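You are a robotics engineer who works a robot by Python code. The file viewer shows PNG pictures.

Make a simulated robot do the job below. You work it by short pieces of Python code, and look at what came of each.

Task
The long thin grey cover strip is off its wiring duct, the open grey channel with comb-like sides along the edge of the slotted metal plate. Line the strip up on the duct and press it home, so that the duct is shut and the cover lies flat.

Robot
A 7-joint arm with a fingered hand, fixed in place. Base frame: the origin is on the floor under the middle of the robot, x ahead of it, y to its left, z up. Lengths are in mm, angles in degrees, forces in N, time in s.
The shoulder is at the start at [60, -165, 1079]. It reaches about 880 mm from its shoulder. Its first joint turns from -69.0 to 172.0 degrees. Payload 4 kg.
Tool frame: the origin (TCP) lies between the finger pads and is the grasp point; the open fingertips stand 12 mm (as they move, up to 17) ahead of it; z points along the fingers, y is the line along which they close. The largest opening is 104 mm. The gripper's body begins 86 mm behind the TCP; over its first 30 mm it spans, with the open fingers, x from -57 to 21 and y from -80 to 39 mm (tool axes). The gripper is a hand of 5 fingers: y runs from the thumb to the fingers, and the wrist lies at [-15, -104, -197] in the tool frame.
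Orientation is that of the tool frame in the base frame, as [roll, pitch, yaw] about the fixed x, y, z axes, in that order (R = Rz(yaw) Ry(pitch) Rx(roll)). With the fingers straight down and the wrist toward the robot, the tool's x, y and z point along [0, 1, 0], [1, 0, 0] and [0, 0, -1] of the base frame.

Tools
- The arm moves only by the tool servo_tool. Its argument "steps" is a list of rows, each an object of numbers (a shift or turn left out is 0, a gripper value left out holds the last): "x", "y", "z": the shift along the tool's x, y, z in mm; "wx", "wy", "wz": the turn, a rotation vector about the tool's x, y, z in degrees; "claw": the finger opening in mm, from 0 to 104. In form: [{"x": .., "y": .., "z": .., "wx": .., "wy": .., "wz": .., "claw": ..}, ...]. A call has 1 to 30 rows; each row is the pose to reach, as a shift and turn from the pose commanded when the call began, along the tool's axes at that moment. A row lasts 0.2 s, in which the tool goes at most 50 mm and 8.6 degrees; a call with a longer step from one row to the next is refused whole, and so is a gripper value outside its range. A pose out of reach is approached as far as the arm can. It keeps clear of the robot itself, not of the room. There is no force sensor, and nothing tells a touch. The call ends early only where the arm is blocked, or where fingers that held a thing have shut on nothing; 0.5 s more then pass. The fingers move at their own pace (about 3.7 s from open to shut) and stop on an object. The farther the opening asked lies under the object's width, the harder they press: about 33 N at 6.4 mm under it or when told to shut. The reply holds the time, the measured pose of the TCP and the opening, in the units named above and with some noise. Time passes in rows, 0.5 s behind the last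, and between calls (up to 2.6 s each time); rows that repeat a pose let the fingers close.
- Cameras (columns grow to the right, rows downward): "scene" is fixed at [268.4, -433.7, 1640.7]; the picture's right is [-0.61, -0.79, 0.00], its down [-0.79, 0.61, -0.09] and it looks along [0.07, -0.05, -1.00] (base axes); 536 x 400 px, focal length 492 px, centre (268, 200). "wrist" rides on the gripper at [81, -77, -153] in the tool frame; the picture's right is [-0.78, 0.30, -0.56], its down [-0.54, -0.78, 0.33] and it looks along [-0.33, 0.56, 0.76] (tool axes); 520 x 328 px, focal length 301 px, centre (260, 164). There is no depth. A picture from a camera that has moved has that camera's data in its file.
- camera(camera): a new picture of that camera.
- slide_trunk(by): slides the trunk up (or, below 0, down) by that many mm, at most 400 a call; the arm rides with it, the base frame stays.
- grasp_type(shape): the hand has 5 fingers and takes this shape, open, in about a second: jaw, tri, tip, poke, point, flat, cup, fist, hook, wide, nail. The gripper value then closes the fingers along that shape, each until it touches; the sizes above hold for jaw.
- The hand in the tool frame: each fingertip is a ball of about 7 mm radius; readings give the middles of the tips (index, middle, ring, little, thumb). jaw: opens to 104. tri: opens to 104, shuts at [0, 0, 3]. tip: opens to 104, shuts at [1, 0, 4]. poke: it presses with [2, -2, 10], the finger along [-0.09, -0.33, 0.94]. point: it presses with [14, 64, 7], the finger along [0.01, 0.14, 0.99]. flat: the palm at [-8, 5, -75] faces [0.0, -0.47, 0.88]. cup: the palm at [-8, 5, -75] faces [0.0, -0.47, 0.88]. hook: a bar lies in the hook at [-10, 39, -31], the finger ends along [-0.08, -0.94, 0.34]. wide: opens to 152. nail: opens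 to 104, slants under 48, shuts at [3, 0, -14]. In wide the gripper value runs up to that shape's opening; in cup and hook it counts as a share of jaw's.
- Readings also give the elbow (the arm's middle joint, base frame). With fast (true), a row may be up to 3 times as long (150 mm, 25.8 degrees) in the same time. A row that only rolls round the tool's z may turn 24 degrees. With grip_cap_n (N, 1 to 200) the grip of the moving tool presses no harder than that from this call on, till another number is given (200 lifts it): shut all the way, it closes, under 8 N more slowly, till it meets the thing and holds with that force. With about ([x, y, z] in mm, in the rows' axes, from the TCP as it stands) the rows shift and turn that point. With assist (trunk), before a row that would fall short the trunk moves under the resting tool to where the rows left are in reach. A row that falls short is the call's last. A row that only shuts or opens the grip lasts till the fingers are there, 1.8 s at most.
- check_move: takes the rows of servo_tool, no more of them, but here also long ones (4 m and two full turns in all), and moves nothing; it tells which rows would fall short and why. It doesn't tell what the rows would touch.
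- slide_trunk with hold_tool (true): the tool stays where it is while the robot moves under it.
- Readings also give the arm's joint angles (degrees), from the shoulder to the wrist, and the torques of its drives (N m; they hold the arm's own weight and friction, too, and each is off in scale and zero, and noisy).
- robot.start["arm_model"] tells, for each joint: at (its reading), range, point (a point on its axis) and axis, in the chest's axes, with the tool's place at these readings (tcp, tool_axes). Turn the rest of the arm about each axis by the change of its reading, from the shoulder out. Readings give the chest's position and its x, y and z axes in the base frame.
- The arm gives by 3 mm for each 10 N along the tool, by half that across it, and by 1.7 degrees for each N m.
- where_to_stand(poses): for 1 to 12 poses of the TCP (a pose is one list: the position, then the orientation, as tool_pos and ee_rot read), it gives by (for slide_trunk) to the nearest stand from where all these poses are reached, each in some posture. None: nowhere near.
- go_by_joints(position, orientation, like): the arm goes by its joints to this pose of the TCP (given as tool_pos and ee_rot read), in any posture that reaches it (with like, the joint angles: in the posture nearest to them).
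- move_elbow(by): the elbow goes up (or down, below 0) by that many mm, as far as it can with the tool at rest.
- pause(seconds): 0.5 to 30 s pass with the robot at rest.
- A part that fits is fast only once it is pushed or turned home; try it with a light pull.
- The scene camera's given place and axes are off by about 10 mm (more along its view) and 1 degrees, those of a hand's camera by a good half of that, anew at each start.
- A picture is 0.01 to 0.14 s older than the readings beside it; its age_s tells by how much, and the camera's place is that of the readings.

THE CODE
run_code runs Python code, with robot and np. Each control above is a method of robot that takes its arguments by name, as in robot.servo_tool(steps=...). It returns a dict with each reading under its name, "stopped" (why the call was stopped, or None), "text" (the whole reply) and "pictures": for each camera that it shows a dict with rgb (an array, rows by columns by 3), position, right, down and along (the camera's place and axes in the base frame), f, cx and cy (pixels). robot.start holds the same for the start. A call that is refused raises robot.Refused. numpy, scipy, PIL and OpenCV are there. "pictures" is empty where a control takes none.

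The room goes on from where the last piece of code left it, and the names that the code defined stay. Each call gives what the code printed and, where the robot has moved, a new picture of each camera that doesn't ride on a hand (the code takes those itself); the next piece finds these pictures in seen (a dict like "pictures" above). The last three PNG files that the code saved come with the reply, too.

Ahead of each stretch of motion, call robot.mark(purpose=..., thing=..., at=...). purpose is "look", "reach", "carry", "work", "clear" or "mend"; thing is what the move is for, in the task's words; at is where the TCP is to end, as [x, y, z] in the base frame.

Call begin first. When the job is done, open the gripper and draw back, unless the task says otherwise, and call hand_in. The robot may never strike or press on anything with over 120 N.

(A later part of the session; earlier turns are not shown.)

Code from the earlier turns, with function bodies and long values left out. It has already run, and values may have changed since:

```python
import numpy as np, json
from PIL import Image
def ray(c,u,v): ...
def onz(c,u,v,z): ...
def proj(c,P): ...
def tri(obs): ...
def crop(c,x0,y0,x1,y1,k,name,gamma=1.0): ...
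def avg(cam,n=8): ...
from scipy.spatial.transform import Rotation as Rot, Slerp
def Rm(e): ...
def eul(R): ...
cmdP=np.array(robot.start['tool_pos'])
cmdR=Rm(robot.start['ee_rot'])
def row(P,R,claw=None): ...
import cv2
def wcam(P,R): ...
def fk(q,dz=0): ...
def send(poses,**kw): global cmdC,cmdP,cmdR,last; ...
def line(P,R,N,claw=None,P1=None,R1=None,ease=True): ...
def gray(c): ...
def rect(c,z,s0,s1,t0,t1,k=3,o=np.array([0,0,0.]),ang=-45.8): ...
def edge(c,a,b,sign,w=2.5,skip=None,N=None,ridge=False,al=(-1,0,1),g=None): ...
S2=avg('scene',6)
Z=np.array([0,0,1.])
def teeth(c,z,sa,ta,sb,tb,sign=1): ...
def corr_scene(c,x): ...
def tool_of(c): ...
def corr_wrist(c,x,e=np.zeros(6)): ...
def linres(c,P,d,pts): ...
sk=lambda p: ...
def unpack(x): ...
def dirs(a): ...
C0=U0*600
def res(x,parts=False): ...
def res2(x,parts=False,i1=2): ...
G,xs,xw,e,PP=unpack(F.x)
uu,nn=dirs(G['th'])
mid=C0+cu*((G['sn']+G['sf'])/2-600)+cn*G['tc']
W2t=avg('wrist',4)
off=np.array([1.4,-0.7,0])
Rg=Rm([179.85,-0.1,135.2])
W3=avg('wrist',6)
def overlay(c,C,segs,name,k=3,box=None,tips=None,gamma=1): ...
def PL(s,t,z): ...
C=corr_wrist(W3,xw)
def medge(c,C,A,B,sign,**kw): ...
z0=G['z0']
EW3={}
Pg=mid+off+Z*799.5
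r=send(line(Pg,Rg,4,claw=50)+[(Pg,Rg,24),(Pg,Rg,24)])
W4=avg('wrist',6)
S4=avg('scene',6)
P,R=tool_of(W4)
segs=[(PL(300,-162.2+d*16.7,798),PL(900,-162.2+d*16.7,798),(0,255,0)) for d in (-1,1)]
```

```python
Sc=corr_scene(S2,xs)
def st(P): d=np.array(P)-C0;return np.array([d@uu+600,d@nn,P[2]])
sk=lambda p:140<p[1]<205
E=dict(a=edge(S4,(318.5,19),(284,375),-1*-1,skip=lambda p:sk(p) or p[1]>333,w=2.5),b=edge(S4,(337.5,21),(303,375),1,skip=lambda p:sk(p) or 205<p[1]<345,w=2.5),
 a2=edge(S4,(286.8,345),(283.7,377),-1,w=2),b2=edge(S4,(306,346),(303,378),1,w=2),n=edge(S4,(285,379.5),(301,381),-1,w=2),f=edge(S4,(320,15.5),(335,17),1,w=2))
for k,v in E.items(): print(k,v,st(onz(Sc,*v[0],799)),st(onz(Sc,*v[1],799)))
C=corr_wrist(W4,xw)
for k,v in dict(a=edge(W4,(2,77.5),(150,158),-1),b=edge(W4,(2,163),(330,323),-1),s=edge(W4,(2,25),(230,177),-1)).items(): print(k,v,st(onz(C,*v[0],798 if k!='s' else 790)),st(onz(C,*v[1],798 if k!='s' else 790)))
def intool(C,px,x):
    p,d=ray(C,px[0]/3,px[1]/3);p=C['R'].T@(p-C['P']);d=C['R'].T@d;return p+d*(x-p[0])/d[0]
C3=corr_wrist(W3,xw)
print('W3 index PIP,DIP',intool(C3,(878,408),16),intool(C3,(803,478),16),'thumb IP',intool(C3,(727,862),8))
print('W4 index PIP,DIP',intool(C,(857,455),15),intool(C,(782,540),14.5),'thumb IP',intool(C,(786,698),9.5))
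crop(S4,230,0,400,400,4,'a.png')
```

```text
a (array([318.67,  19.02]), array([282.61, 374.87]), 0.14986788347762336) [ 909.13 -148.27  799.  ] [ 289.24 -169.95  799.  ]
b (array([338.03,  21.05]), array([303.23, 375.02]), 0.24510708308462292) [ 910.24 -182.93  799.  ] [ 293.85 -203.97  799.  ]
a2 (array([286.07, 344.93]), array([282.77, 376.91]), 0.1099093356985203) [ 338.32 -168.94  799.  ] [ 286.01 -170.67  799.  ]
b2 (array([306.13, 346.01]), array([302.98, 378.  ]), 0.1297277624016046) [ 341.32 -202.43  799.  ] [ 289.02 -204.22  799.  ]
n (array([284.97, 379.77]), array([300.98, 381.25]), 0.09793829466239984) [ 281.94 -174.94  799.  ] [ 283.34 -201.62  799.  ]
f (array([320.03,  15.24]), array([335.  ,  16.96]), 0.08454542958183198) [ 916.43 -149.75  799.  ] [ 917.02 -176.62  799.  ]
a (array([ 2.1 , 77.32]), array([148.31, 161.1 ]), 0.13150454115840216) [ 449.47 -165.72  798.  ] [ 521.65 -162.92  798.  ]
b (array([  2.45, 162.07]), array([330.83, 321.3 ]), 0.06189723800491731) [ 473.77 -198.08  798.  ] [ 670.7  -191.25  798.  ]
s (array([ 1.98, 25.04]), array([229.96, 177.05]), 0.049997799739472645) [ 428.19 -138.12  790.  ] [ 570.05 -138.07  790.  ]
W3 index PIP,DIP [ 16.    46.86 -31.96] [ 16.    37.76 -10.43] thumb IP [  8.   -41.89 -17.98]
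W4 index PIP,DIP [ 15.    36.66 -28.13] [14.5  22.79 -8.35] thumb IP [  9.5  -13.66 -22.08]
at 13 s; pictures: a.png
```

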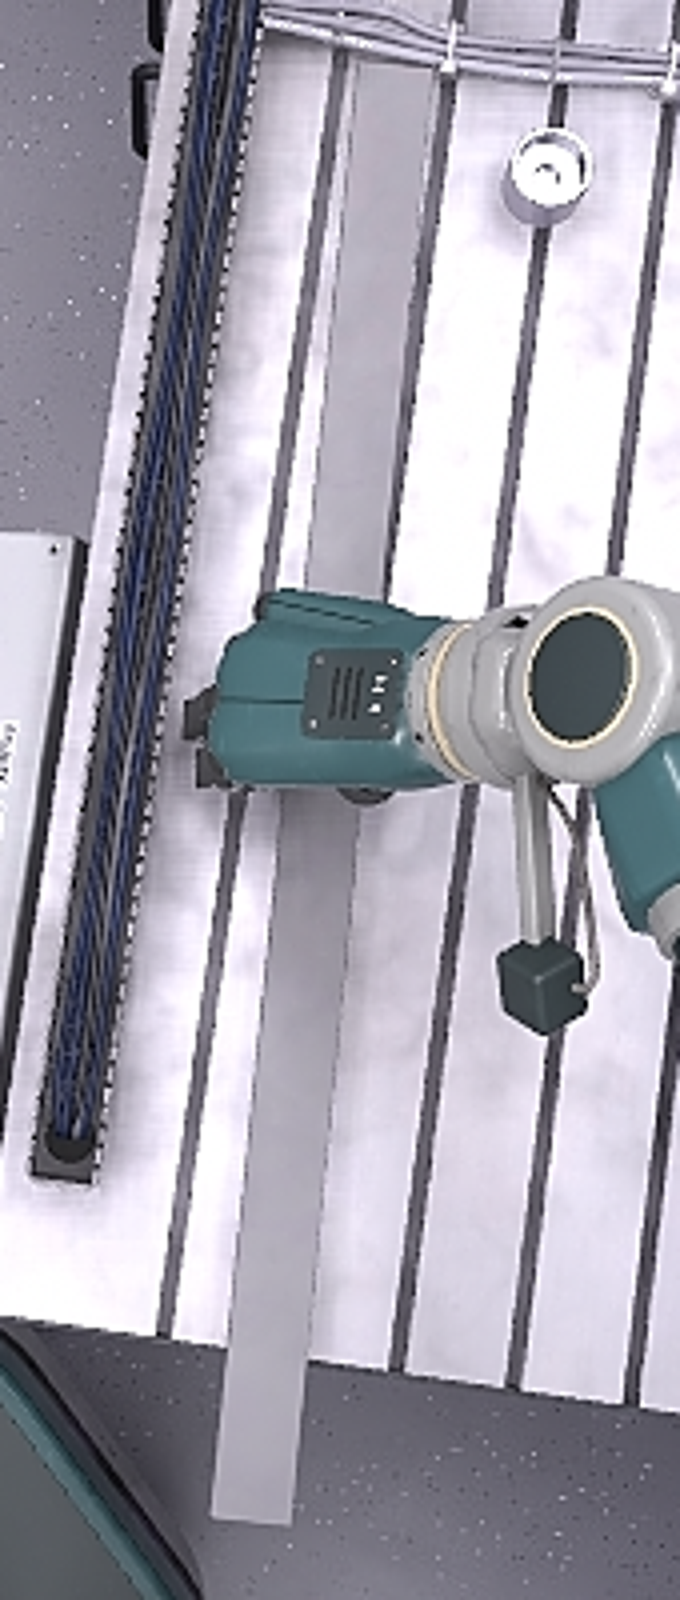

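```python
mid=PL(599.5,-176.8,0)
robot.mark(purpose='mend',thing='grey cover strip',at=[float(mid[0]),float(mid[1]),798])
Rg=Rm([178.5,-0.1,137.25])
Pa=cmdP+Z*15; Pb=mid+off+Z*815; Pg=mid+off+Z*797.5
poses=[(cmdP+Z*6,cmdR,24),(cmdP+Z*13,cmdR,24)]+line(Pb,Rg,6,claw=44,P1=Pa)+line(Pg,Rg,5,claw=44,P1=Pb,R1=Rg)
r=send(poses,grip_cap_n=6)
W5=avg('wrist',6);S5=avg('scene',4);W5['r']=r
P,R=tool_of(W5);print(P,eul(R))
segs=[(PL(300,-177-10.5+d*16.7,798),PL(900,-177+10.5+d*16.7,798),(0,255,0)) for d in (-1,1)]
overlay(W5,corr_wrist(W5,xw),segs,'a.png',tips=r['fingertips'])
crop(W5,200,150,320,300,8,'b.png',.8)
```

```text
cmd [ 294.6  -555.78  797.5 ] [178.5, -0.1, 137.25] stopped stopped in row 1: the held thing left the tool; the commanded pose is now the measured one
clock: 14.0
tool_pos: [304.3, -545.3, 802.3]
ee_rot: [179.9, 0.0, 135.3]
opening: 21.3
shape: tri
fingertips: [[8.5, 19.3, 3.8], [-8.1, 19.3, 3.6], [-23.4, -6.5, -58.7], [-35.6, -8.2, -63.5], [0.5, -24.0, 3.4]]
joint angles: [66.2, 109.6, -89.4, 88.6, 139.0, -59.6, -86.2]
joint torques: [1.79, 6.74, 5.53, -0.97, 0.63, 0.23, -0.05]
elbow: [-25.6, -490.8, 1117.2]
joints allow a turn about the tool's z of: [100.0, -120.0]
trunk travel left (down, up): [-574.0, 336.0]
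chest position: [0.6, -4.4, 1079.0]
chest axes: [[1.0, -0.0001, -0.0004], [0.0001, 1.0, 0.0048], [0.0004, -0.0048, 1.0]]
stopped in row 1: the held thing left the tool; the commanded pose is now the measured one
[ 303.64 -542.57  803.09] [179.96  -0.02 135.36]
at 14 s; pictures: scene, a.png, b.png
```

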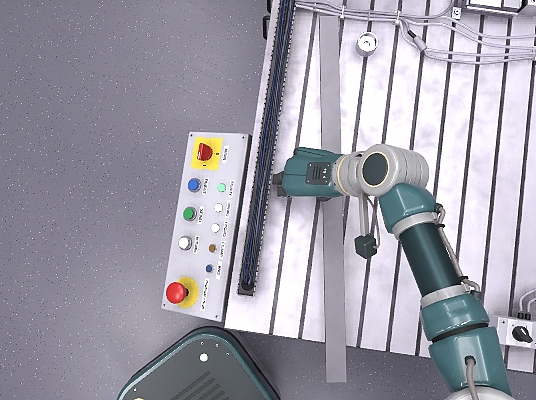

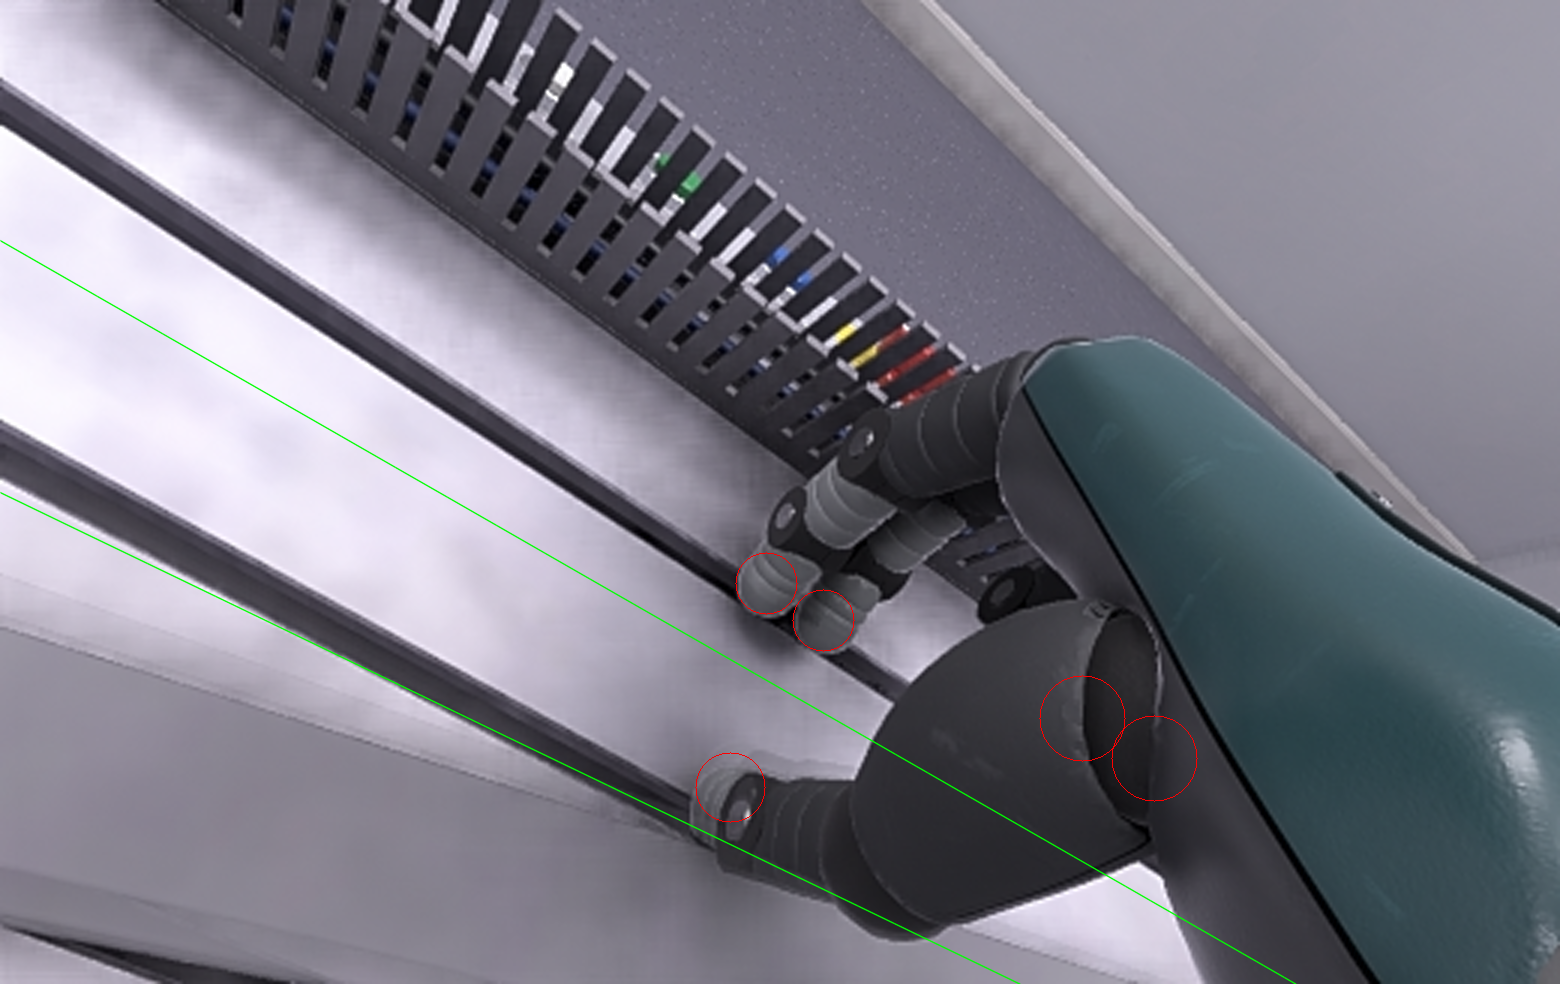

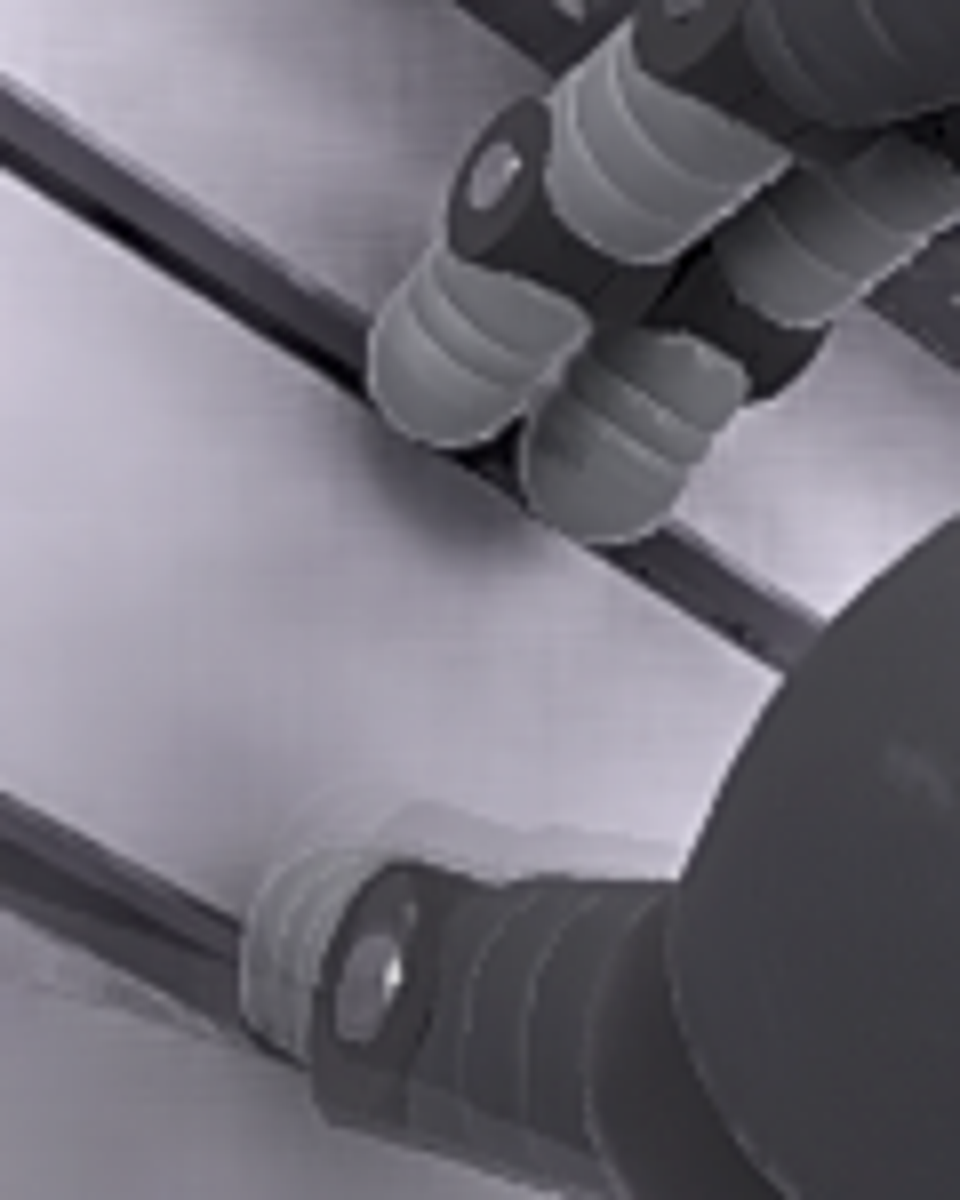

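```python
cmdP=np.array([304.0,-544.0,802.7]);cmdR=Rm([179.93,0,135.33])
print(robot.check_move(steps=[dict(x=0.)])['text'])
def avg(cam,n=6):
    robot.camera(camera=cam)
    ps=[robot.camera(camera=cam)['pictures'][cam] for i in range(n)]
    c=dict(ps[0]); c['rgb']=np.mean([p['rgb'].astype(float) for p in ps],0).round().astype(np.uint8)
    for k in ['position','right','down','along']: c[k]=np.mean([p[k] for p in ps],0)
    c['spread']=np.std([p['position'] for p in ps],0)
    return c
_send=send
def send(poses,**kw):
    global cmdP,cmdR
    r=_send(poses,**kw)
    if r['stopped']: cmdP=np.array(r['tool_pos'],float);cmdR=Rm(r['ee_rot'])
    return r
W5=avg('wrist',4);S5=avg('scene',4);W5['r']=r
P,R=tool_of(W5);print(P,eul(R),W5['spread'])
overlay(W5,corr_wrist(W5,xw),[],'a.png',tips=r['fingertips'])
crop(S5,230,0,400,400,4,'b.png');crop(S5,290,0,390,70,12,'c.png')
```

```text
every row is in reach
fingertips at the last pose, as now bent (base frame): [[312.0, -525.0, 799.0], [324.0, -537.0, 799.0], [317.0, -567.0, 860.0], [325.0, -576.0, 866.0], [286.0, -563.0, 799.0]]
[ 303.6  -542.54  803.15] [179.96  -0.   135.37] [0. 0. 0.]
at 14 s; pictures: scene, a.png, b.png, c.png
```

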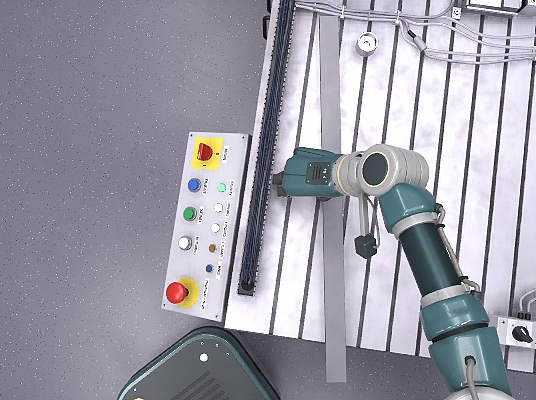

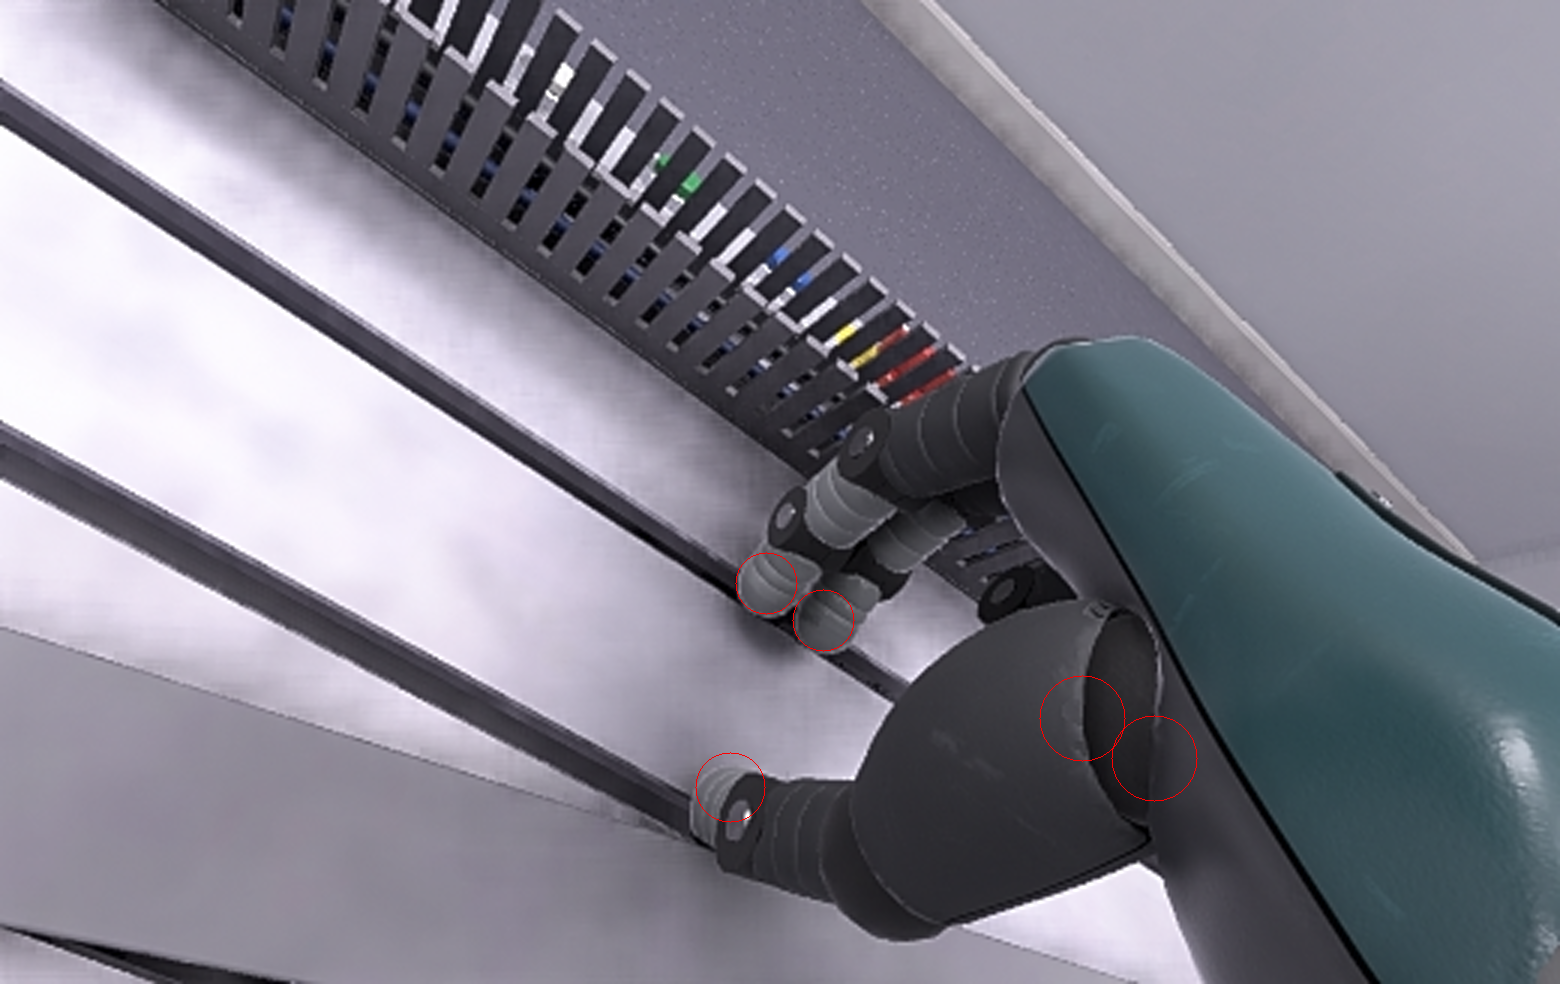

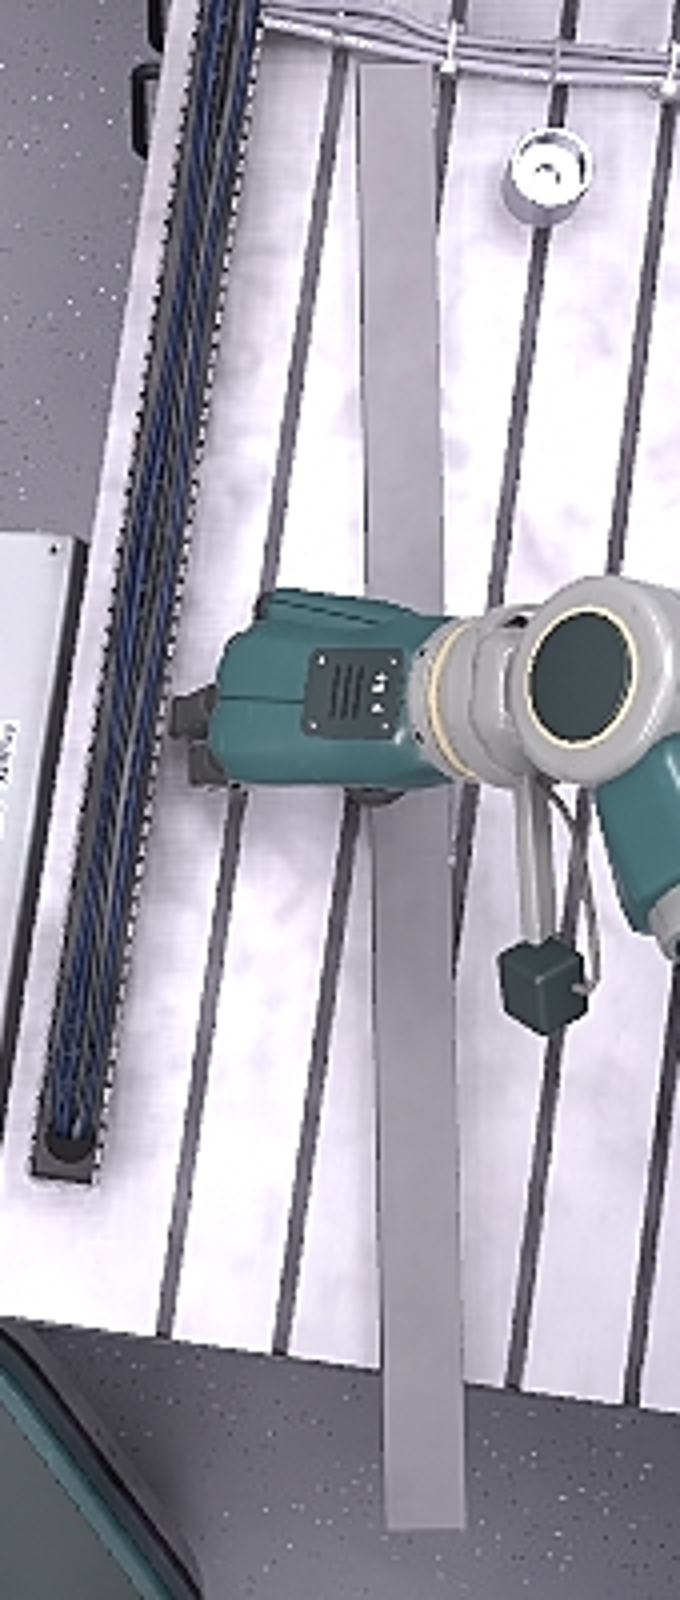

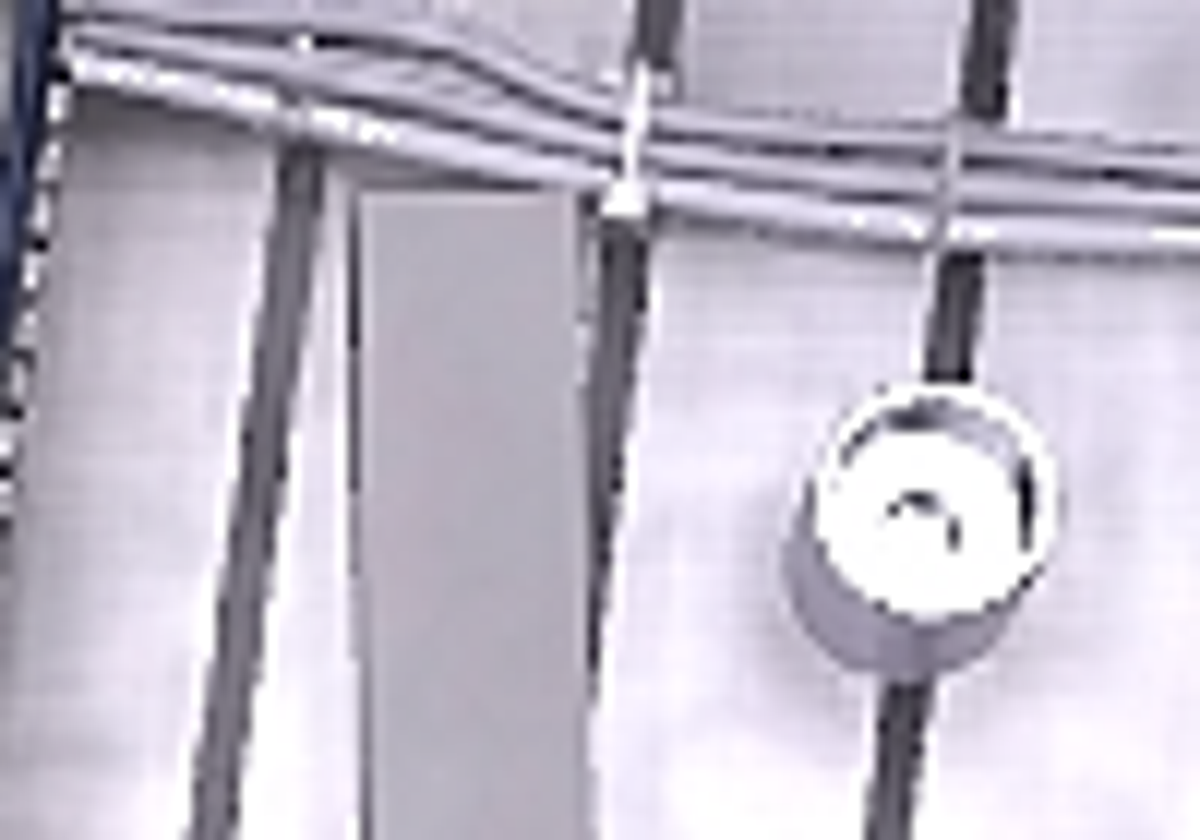

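```python
sk=lambda p:140<p[1]<215
E=dict(b=edge(S5,(340,70),(346,340),-1,skip=lambda p:140<p[1]<260,w=2),a=edge(S5,(320,20),(326,338),-1,skip=sk,w=1.5),
 a2=edge(S5,(325.8,347),(326.5,380),-1,w=2),b2=edge(S5,(346,349),(346.5,380),1,w=2),n=edge(S5,(328,382.3),(345,382),-1,w=2),f=edge(S5,(321.5,16.2),(336,16),1,w=2))
for k,v in E.items(): print(k,v,st(onz(Sc,*v[0],799)),st(onz(Sc,*v[1],799)))
C=corr_wrist(W5,xw)
v=edge(W5,(2,209.5),(170,261),-1);A,B=st(onz(C,*v[0],798)),st(onz(C,*v[1],798));print(v,A,B,np.degrees(np.arctan2(B[1]-A[1],B[0]-A[0])))
v=edge(W5,(2,27.5),(230,178),-1);print(v,st(onz(C,*v[0],790)),st(onz(C,*v[1],790)))
A,B=[st(onz(Sc,*p,799)) for p in E['b'][:2]];print(np.degrees(np.arctan2(A[1]-B[1],A[0]-B[0])))
A=st(onz(Sc,329,16.1,799));B=st(onz(Sc,336.5,382.2,799));print((A+B)/2)
```

```text
b (array([339.67,  70.01]), array([345.88, 340.  ]), 0.15881376021764387) [ 821.48 -197.3   799.  ] [ 360.49 -267.06  799.  ]
a (array([320.09,  20.  ]), array([326.32, 337.99]), 0.19708003856435513) [ 907.68 -151.02  799.  ] [ 359.12 -234.19  799.  ]
a2 (array([325.96, 347.  ]), array([326.22, 380.01]), 0.03231289941030478) [ 344.41 -235.52  799.  ] [ 291.27 -242.93  799.  ]
b2 (array([345.88, 349.  ]), array([346.23, 380.  ]), 0.04684856003674823) [ 345.87 -268.93  799.  ] [ 295.98 -275.88  799.  ]
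n (array([328.  , 382.48]), array([345.  , 381.96]), 0.06328250540125888) [ 287.74 -246.38  799.  ] [ 292.56 -274.25  799.  ]
f (array([321.5 ,  15.91]), array([336.  ,  16.17]), 0.032325625959672616) [ 915.55 -152.51  799.  ] [ 918.71 -178.2   799.  ]
(array([  2.12, 209.1 ]), array([169.77, 261.76]), 0.047610973376437604) [ 485.09 -213.34  798.  ] [ 558.16 -202.18  798.  ] 8.688276813244256
(array([ 2.09, 27.36]), array([229.52, 178.72]), 0.14518155024667068) [ 427.42 -136.97  790.  ] [ 571.76 -136.78  790.  ]
8.605944346095583
[ 603.63 -213.06  799.  ]
at 14 s; pictures: none, as the robot has not moved
```

```python
from scipy.interpolate import PchipInterpolator
cmdP=PL(599,-161.9,802.7)
Pg=PL(603.3,-213.7,798.3); Rg=Rm([178.7,0,135.13+8.63])
robot.mark(purpose='mend',thing='grey cover strip',at=[float(v) for v in Pg])
zs=[808,815,820,822,822,822,820,817,812,806,801,798.3]
fr=[0,0,.06,.22,.47,.72,.9,.98,1,1,1,1]
sl=Slerp([0,1],Rot.from_matrix([cmdR,Rg]))
poses=[]
for i,(z,f) in enumerate(zip(zs,fr)):
    P=cmdP+(Pg-cmdP)*f;P[2]=z;poses.append((P,sl(f).as_matrix(),24 if i<2 else 44))
r=send(poses,grip_cap_n=6)
W6=avg('wrist',4);S6=avg('scene',4);W6['r']=r
P,R=tool_of(W6);print(P,eul(R),st(P))
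k=np.tan(np.radians(8.63))
segs=[(PL(303.6,-213.7-300*k+d*16.9,798),PL(903.6,-213.7+300*k+d*16.9,798),(0,255,0)) for d in (-1,1)]
overlay(W6,corr_wrist(W6,xw),segs,'a.png',tips=r['fingertips'])
crop(W6,200,150,320,300,8,'b.png',.8)
```

```text
cmd [ 269.86 -583.92  798.3 ] [178.7, 0.0, 143.76] stopped None
clock: 17.0
tool_pos: [271.7, -584.8, 802.3]
ee_rot: [179.0, 0.3, 143.6]
opening: 42.7
shape: tri
fingertips: [[8.9, 28.8, 3.8], [-7.3, 29.0, 4.7], [-24.5, -6.8, -55.6], [-35.8, -8.2, -61.2], [0.2, -29.9, 3.3]]
joint angles: [68.0, 108.2, -92.4, 77.2, 142.6, -71.5, -101.3]
joint torques: [-0.34, 4.8, 3.34, -1.22, 0.1, 0.09, -0.01]
elbow: [-22.4, -494.7, 1111.9]
joints allow a turn about the tool's z of: [120.0, -100.0]
trunk travel left (down, up): [-574.0, 336.0]
chest position: [-0.3, -4.2, 1078.5]
chest axes: [[1.0, 0.0, 0.0001], [0.0, 1.0, 0.0037], [-0.0001, -0.0037, 1.0]]
[ 271.08 -585.14  802.47] [179.09   0.16 143.49] [ 605.02 -213.71  802.47]
at 17 s; pictures: scene, a.png, b.png
```

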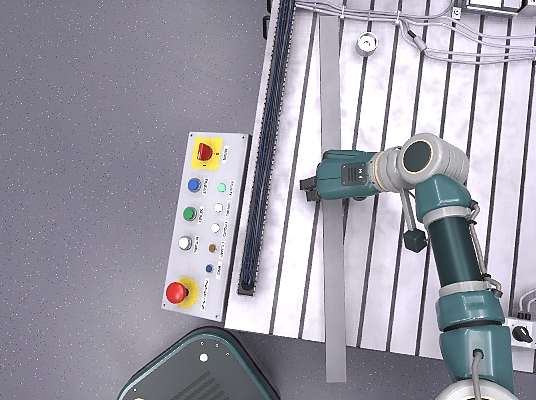

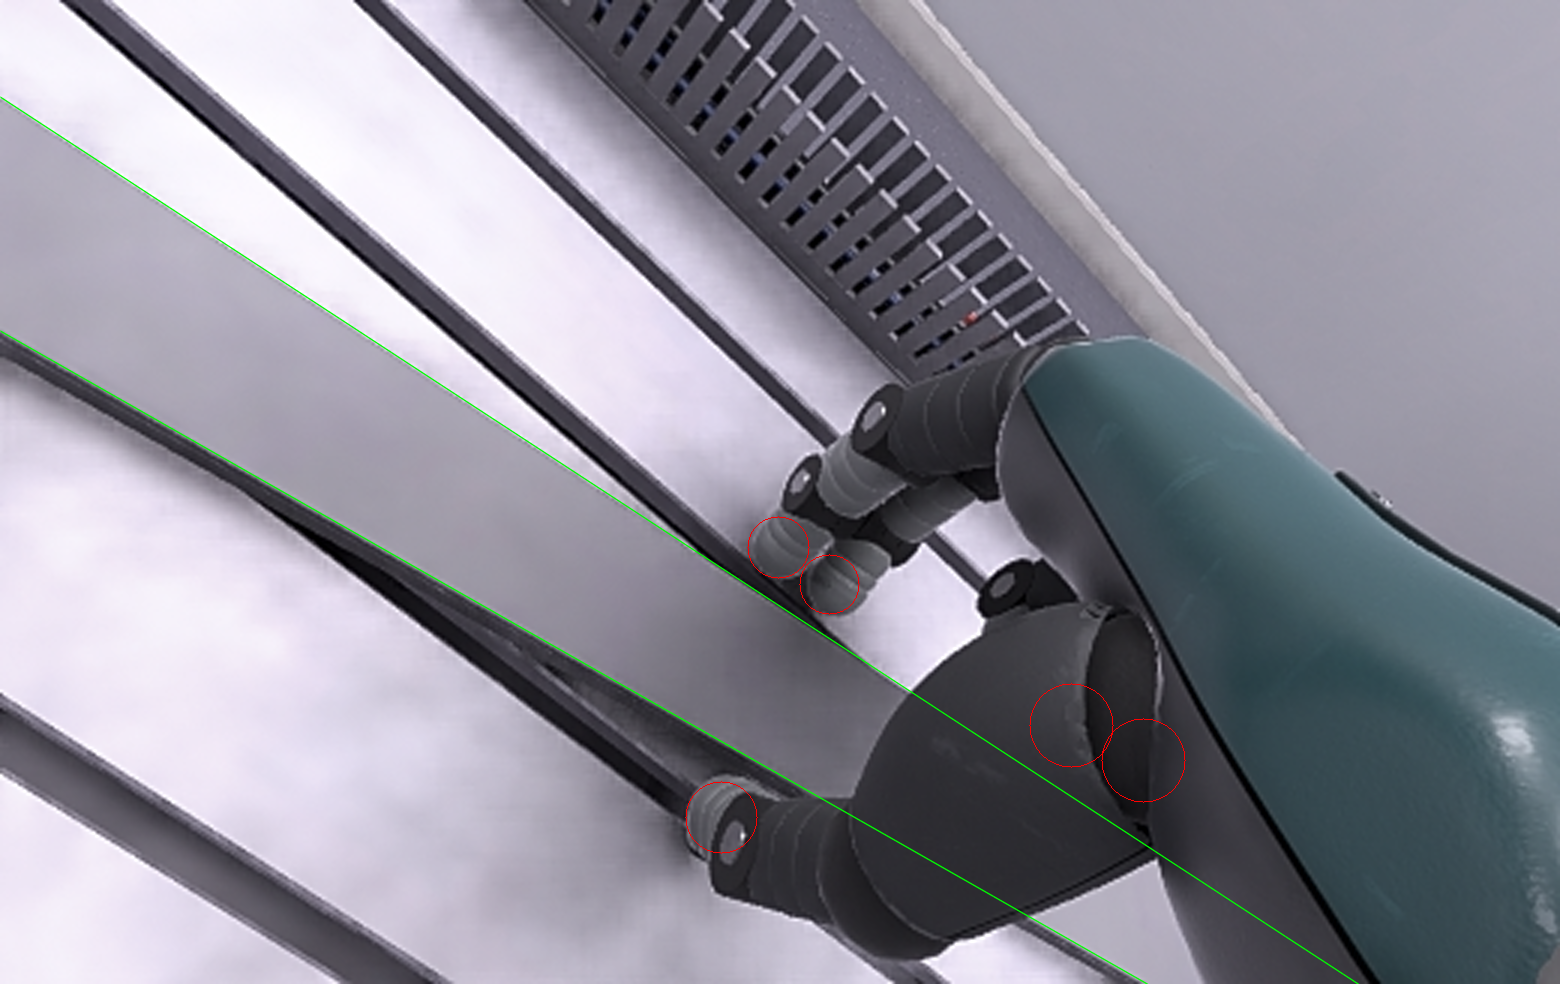

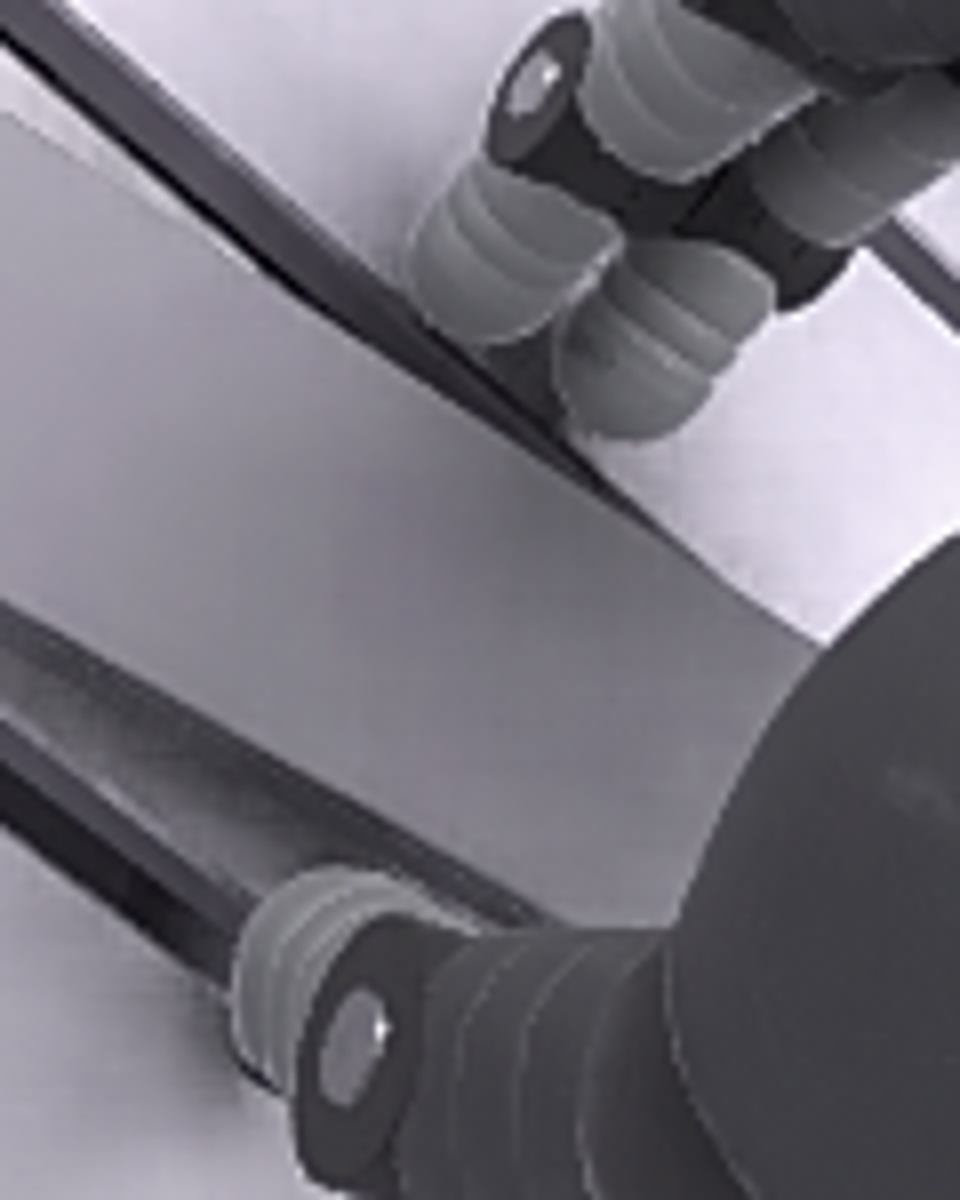

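```python
Rg=Rm([179.75,0,135.13+8.63+.15]);Pg=cmdP.copy()-uu*1.0
r=send([(Pg,Rg,44),(Pg,Rg,0),(Pg,Rg,0)],grip_cap_n=5)
W7=avg('wrist',4);S7=avg('scene',4);W7['r']=r
P,R=tool_of(W7);print(P,eul(R),st(P))
overlay(W7,corr_wrist(W7,xw),segs,'a.png',tips=r['fingertips'])
crop(W7,200,150,320,300,8,'b.png',.8)
```

```text
cmd [ 269.15 -583.21  798.3 ] [179.75, 0.0, 143.91] stopped None
clock: 19.1
tool_pos: [269.9, -585.2, 801.9]
ee_rot: [179.9, 0.4, 144.1]
opening: 28.4
shape: tri
fingertips: [[7.5, 17.5, 4.2], [-9.0, 18.7, 3.8], [-25.6, -7.0, -62.2], [-36.1, -8.0, -67.3], [0.4, -27.0, 2.5]]
joint angles: [67.7, 108.4, -91.9, 77.8, 141.6, -71.3, -100.9]
joint torques: [0.17, 4.67, 3.27, -0.16, 0.51, 0.11, -0.1]
elbow: [-23.2, -493.8, 1111.7]
joints allow a turn about the tool's z of: [120.0, -100.0]
trunk travel left (down, up): [-574.0, 336.0]
chest position: [-0.5, -4.5, 1078.3]
chest axes: [[1.0, 0.0, 0.0003], [0.0, 1.0, 0.004], [-0.0003, -0.004, 1.0]]
[ 268.74 -584.6   801.68] [179.96   0.16 143.83] [ 602.99 -214.98  801.68]
at 19 s; pictures: scene, a.png, b.png
```

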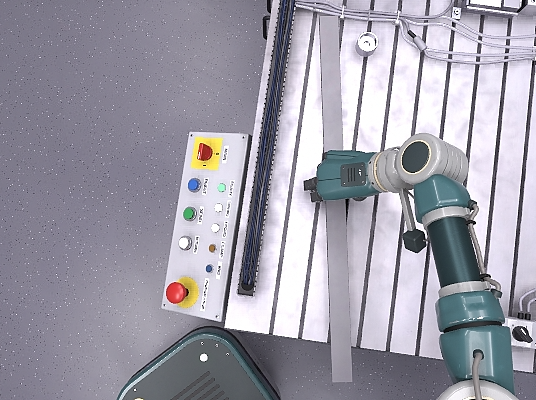

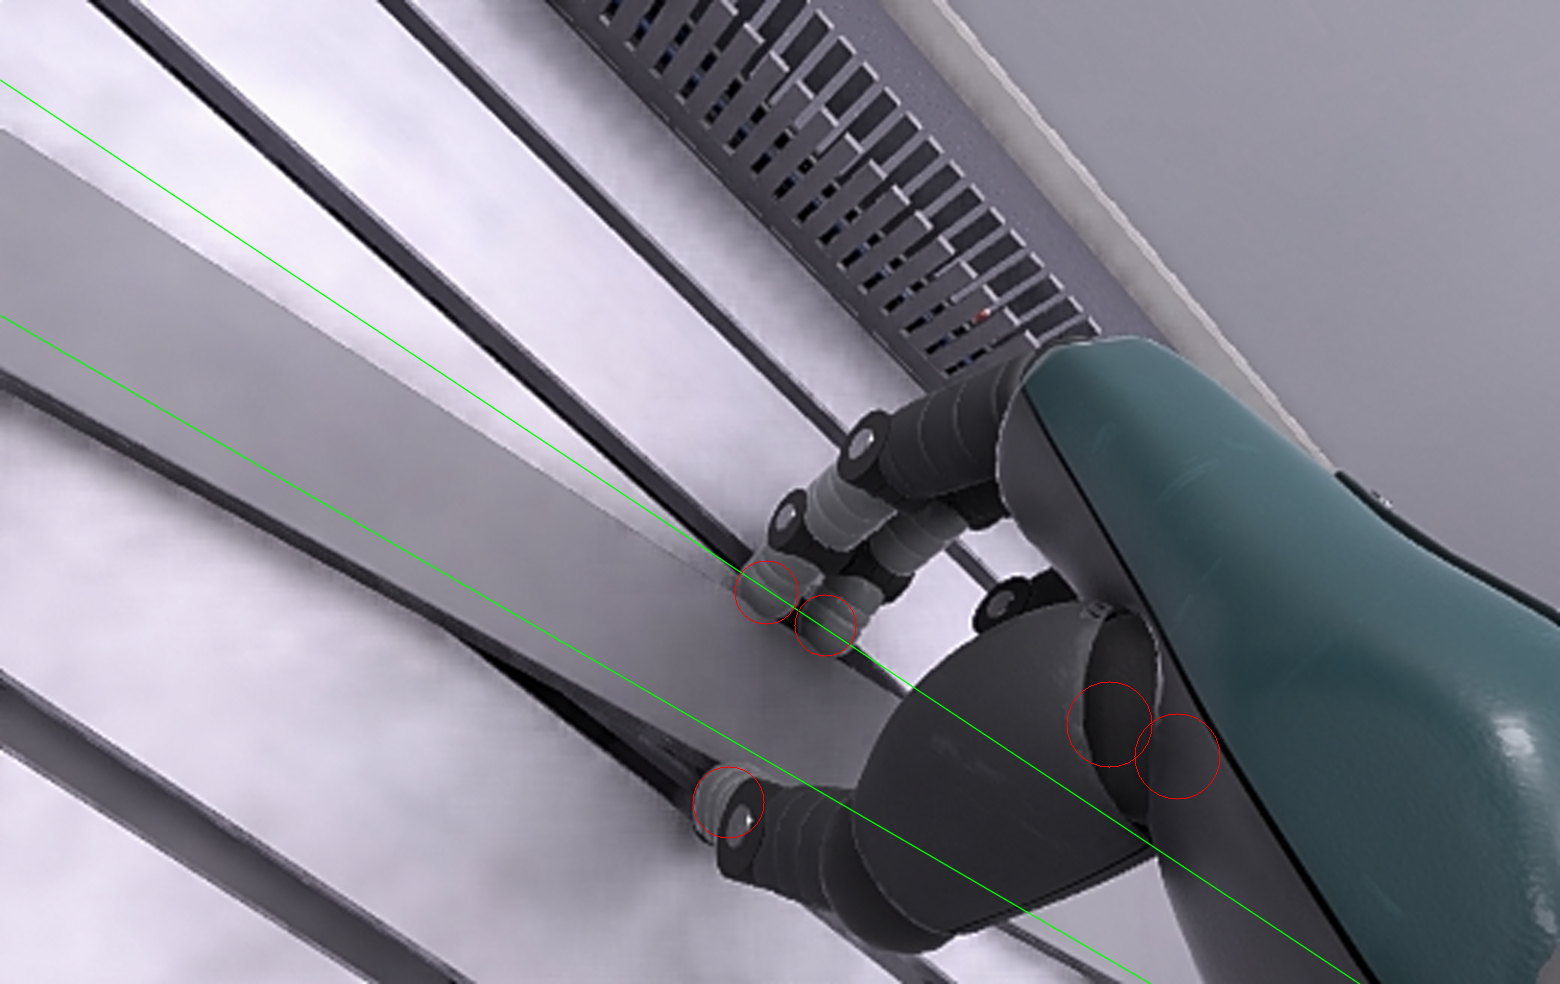

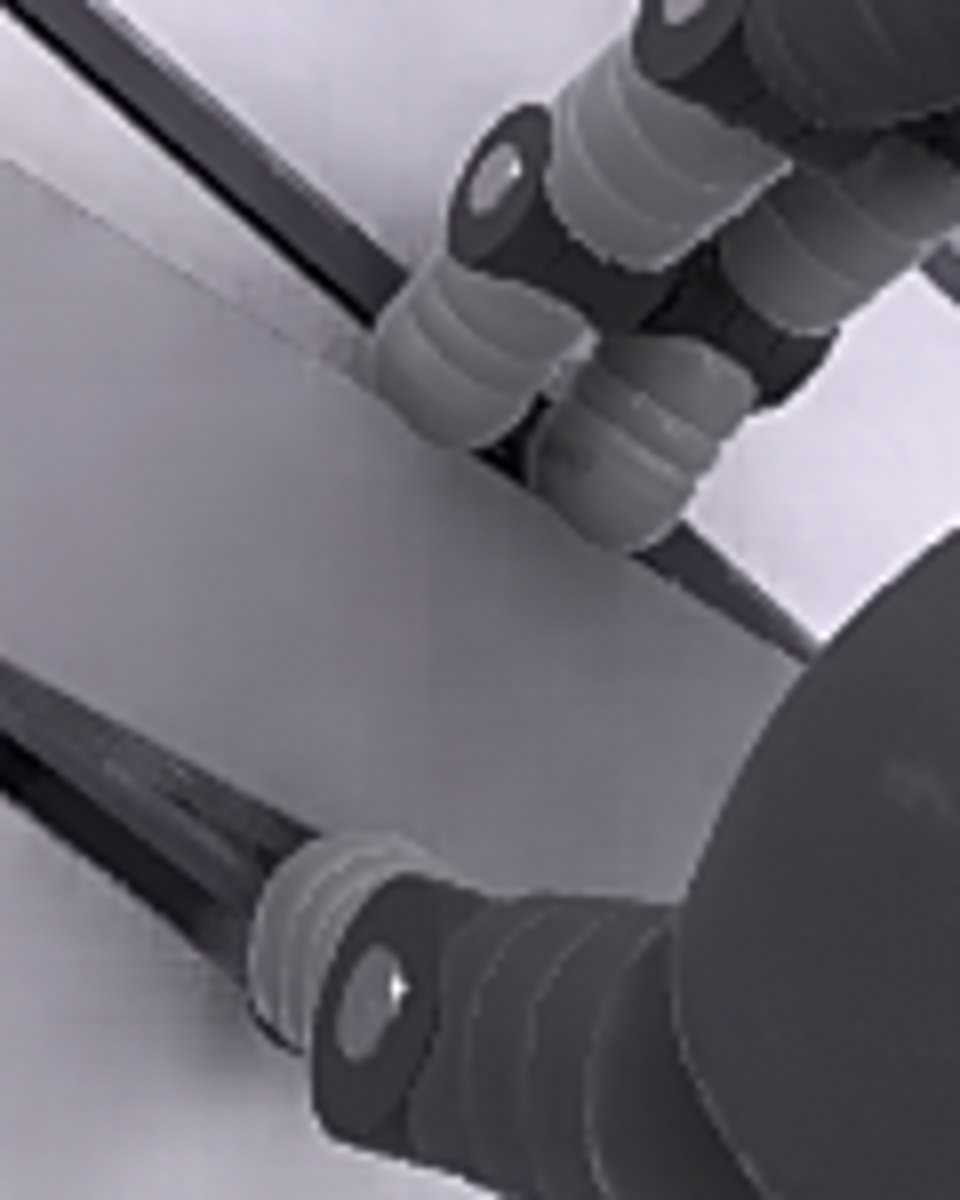

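```python
Wa=avg('wrist',2);crop(Wa,200,150,320,300,8,'c.png',.8)
dctr=PL(730,-90.5,0)
robot.mark(purpose='carry',thing='grey cover strip',at=[float(dctr[0]),float(dctr[1]),833])
r=send([(Pg+Z*d,Rg,0) for d in (2,4.5,8,12,14)])
W8=avg('wrist',4);S8=avg('scene',4);W8['r']=r
P,R=tool_of(W8);print(P,eul(R),st(P))
overlay(W8,corr_wrist(W8,xw),[],'a.png',tips=r['fingertips'])
crop(W8,200,150,320,300,8,'b.png',.8)
```

```text
cmd [ 269.15 -583.21  812.3 ] [179.75, 0.0, 143.91] stopped None
clock: 20.6
tool_pos: [270.0, -582.6, 812.0]
ee_rot: [179.6, 0.2, 144.1]
opening: 24.1
shape: tri
fingertips: [[7.9, 16.3, 3.4], [-8.7, 17.7, 3.1], [-25.3, -4.5, -63.5], [-37.1, -5.9, -69.3], [0.4, -20.8, 2.2]]
joint angles: [67.8, 109.2, -90.3, 78.7, 141.1, -72.5, -99.6]
joint torques: [1.19, 6.15, 5.64, -1.63, 0.89, -0.1, 0.03]
elbow: [-25.5, -491.0, 1115.0]
joints allow a turn about the tool's z of: [120.0, -100.0]
trunk travel left (down, up): [-574.0, 336.0]
chest position: [0.5, -4.3, 1078.5]
chest axes: [[1.0, 0.0, -0.0003], [0.0, 1.0, 0.0048], [0.0003, -0.0048, 1.0]]
[ 268.42 -582.66  812.75] [179.64   0.04 144.08] [ 601.39 -213.83  812.75]
at 21 s; pictures: scene, c.png, a.png, b.png
```

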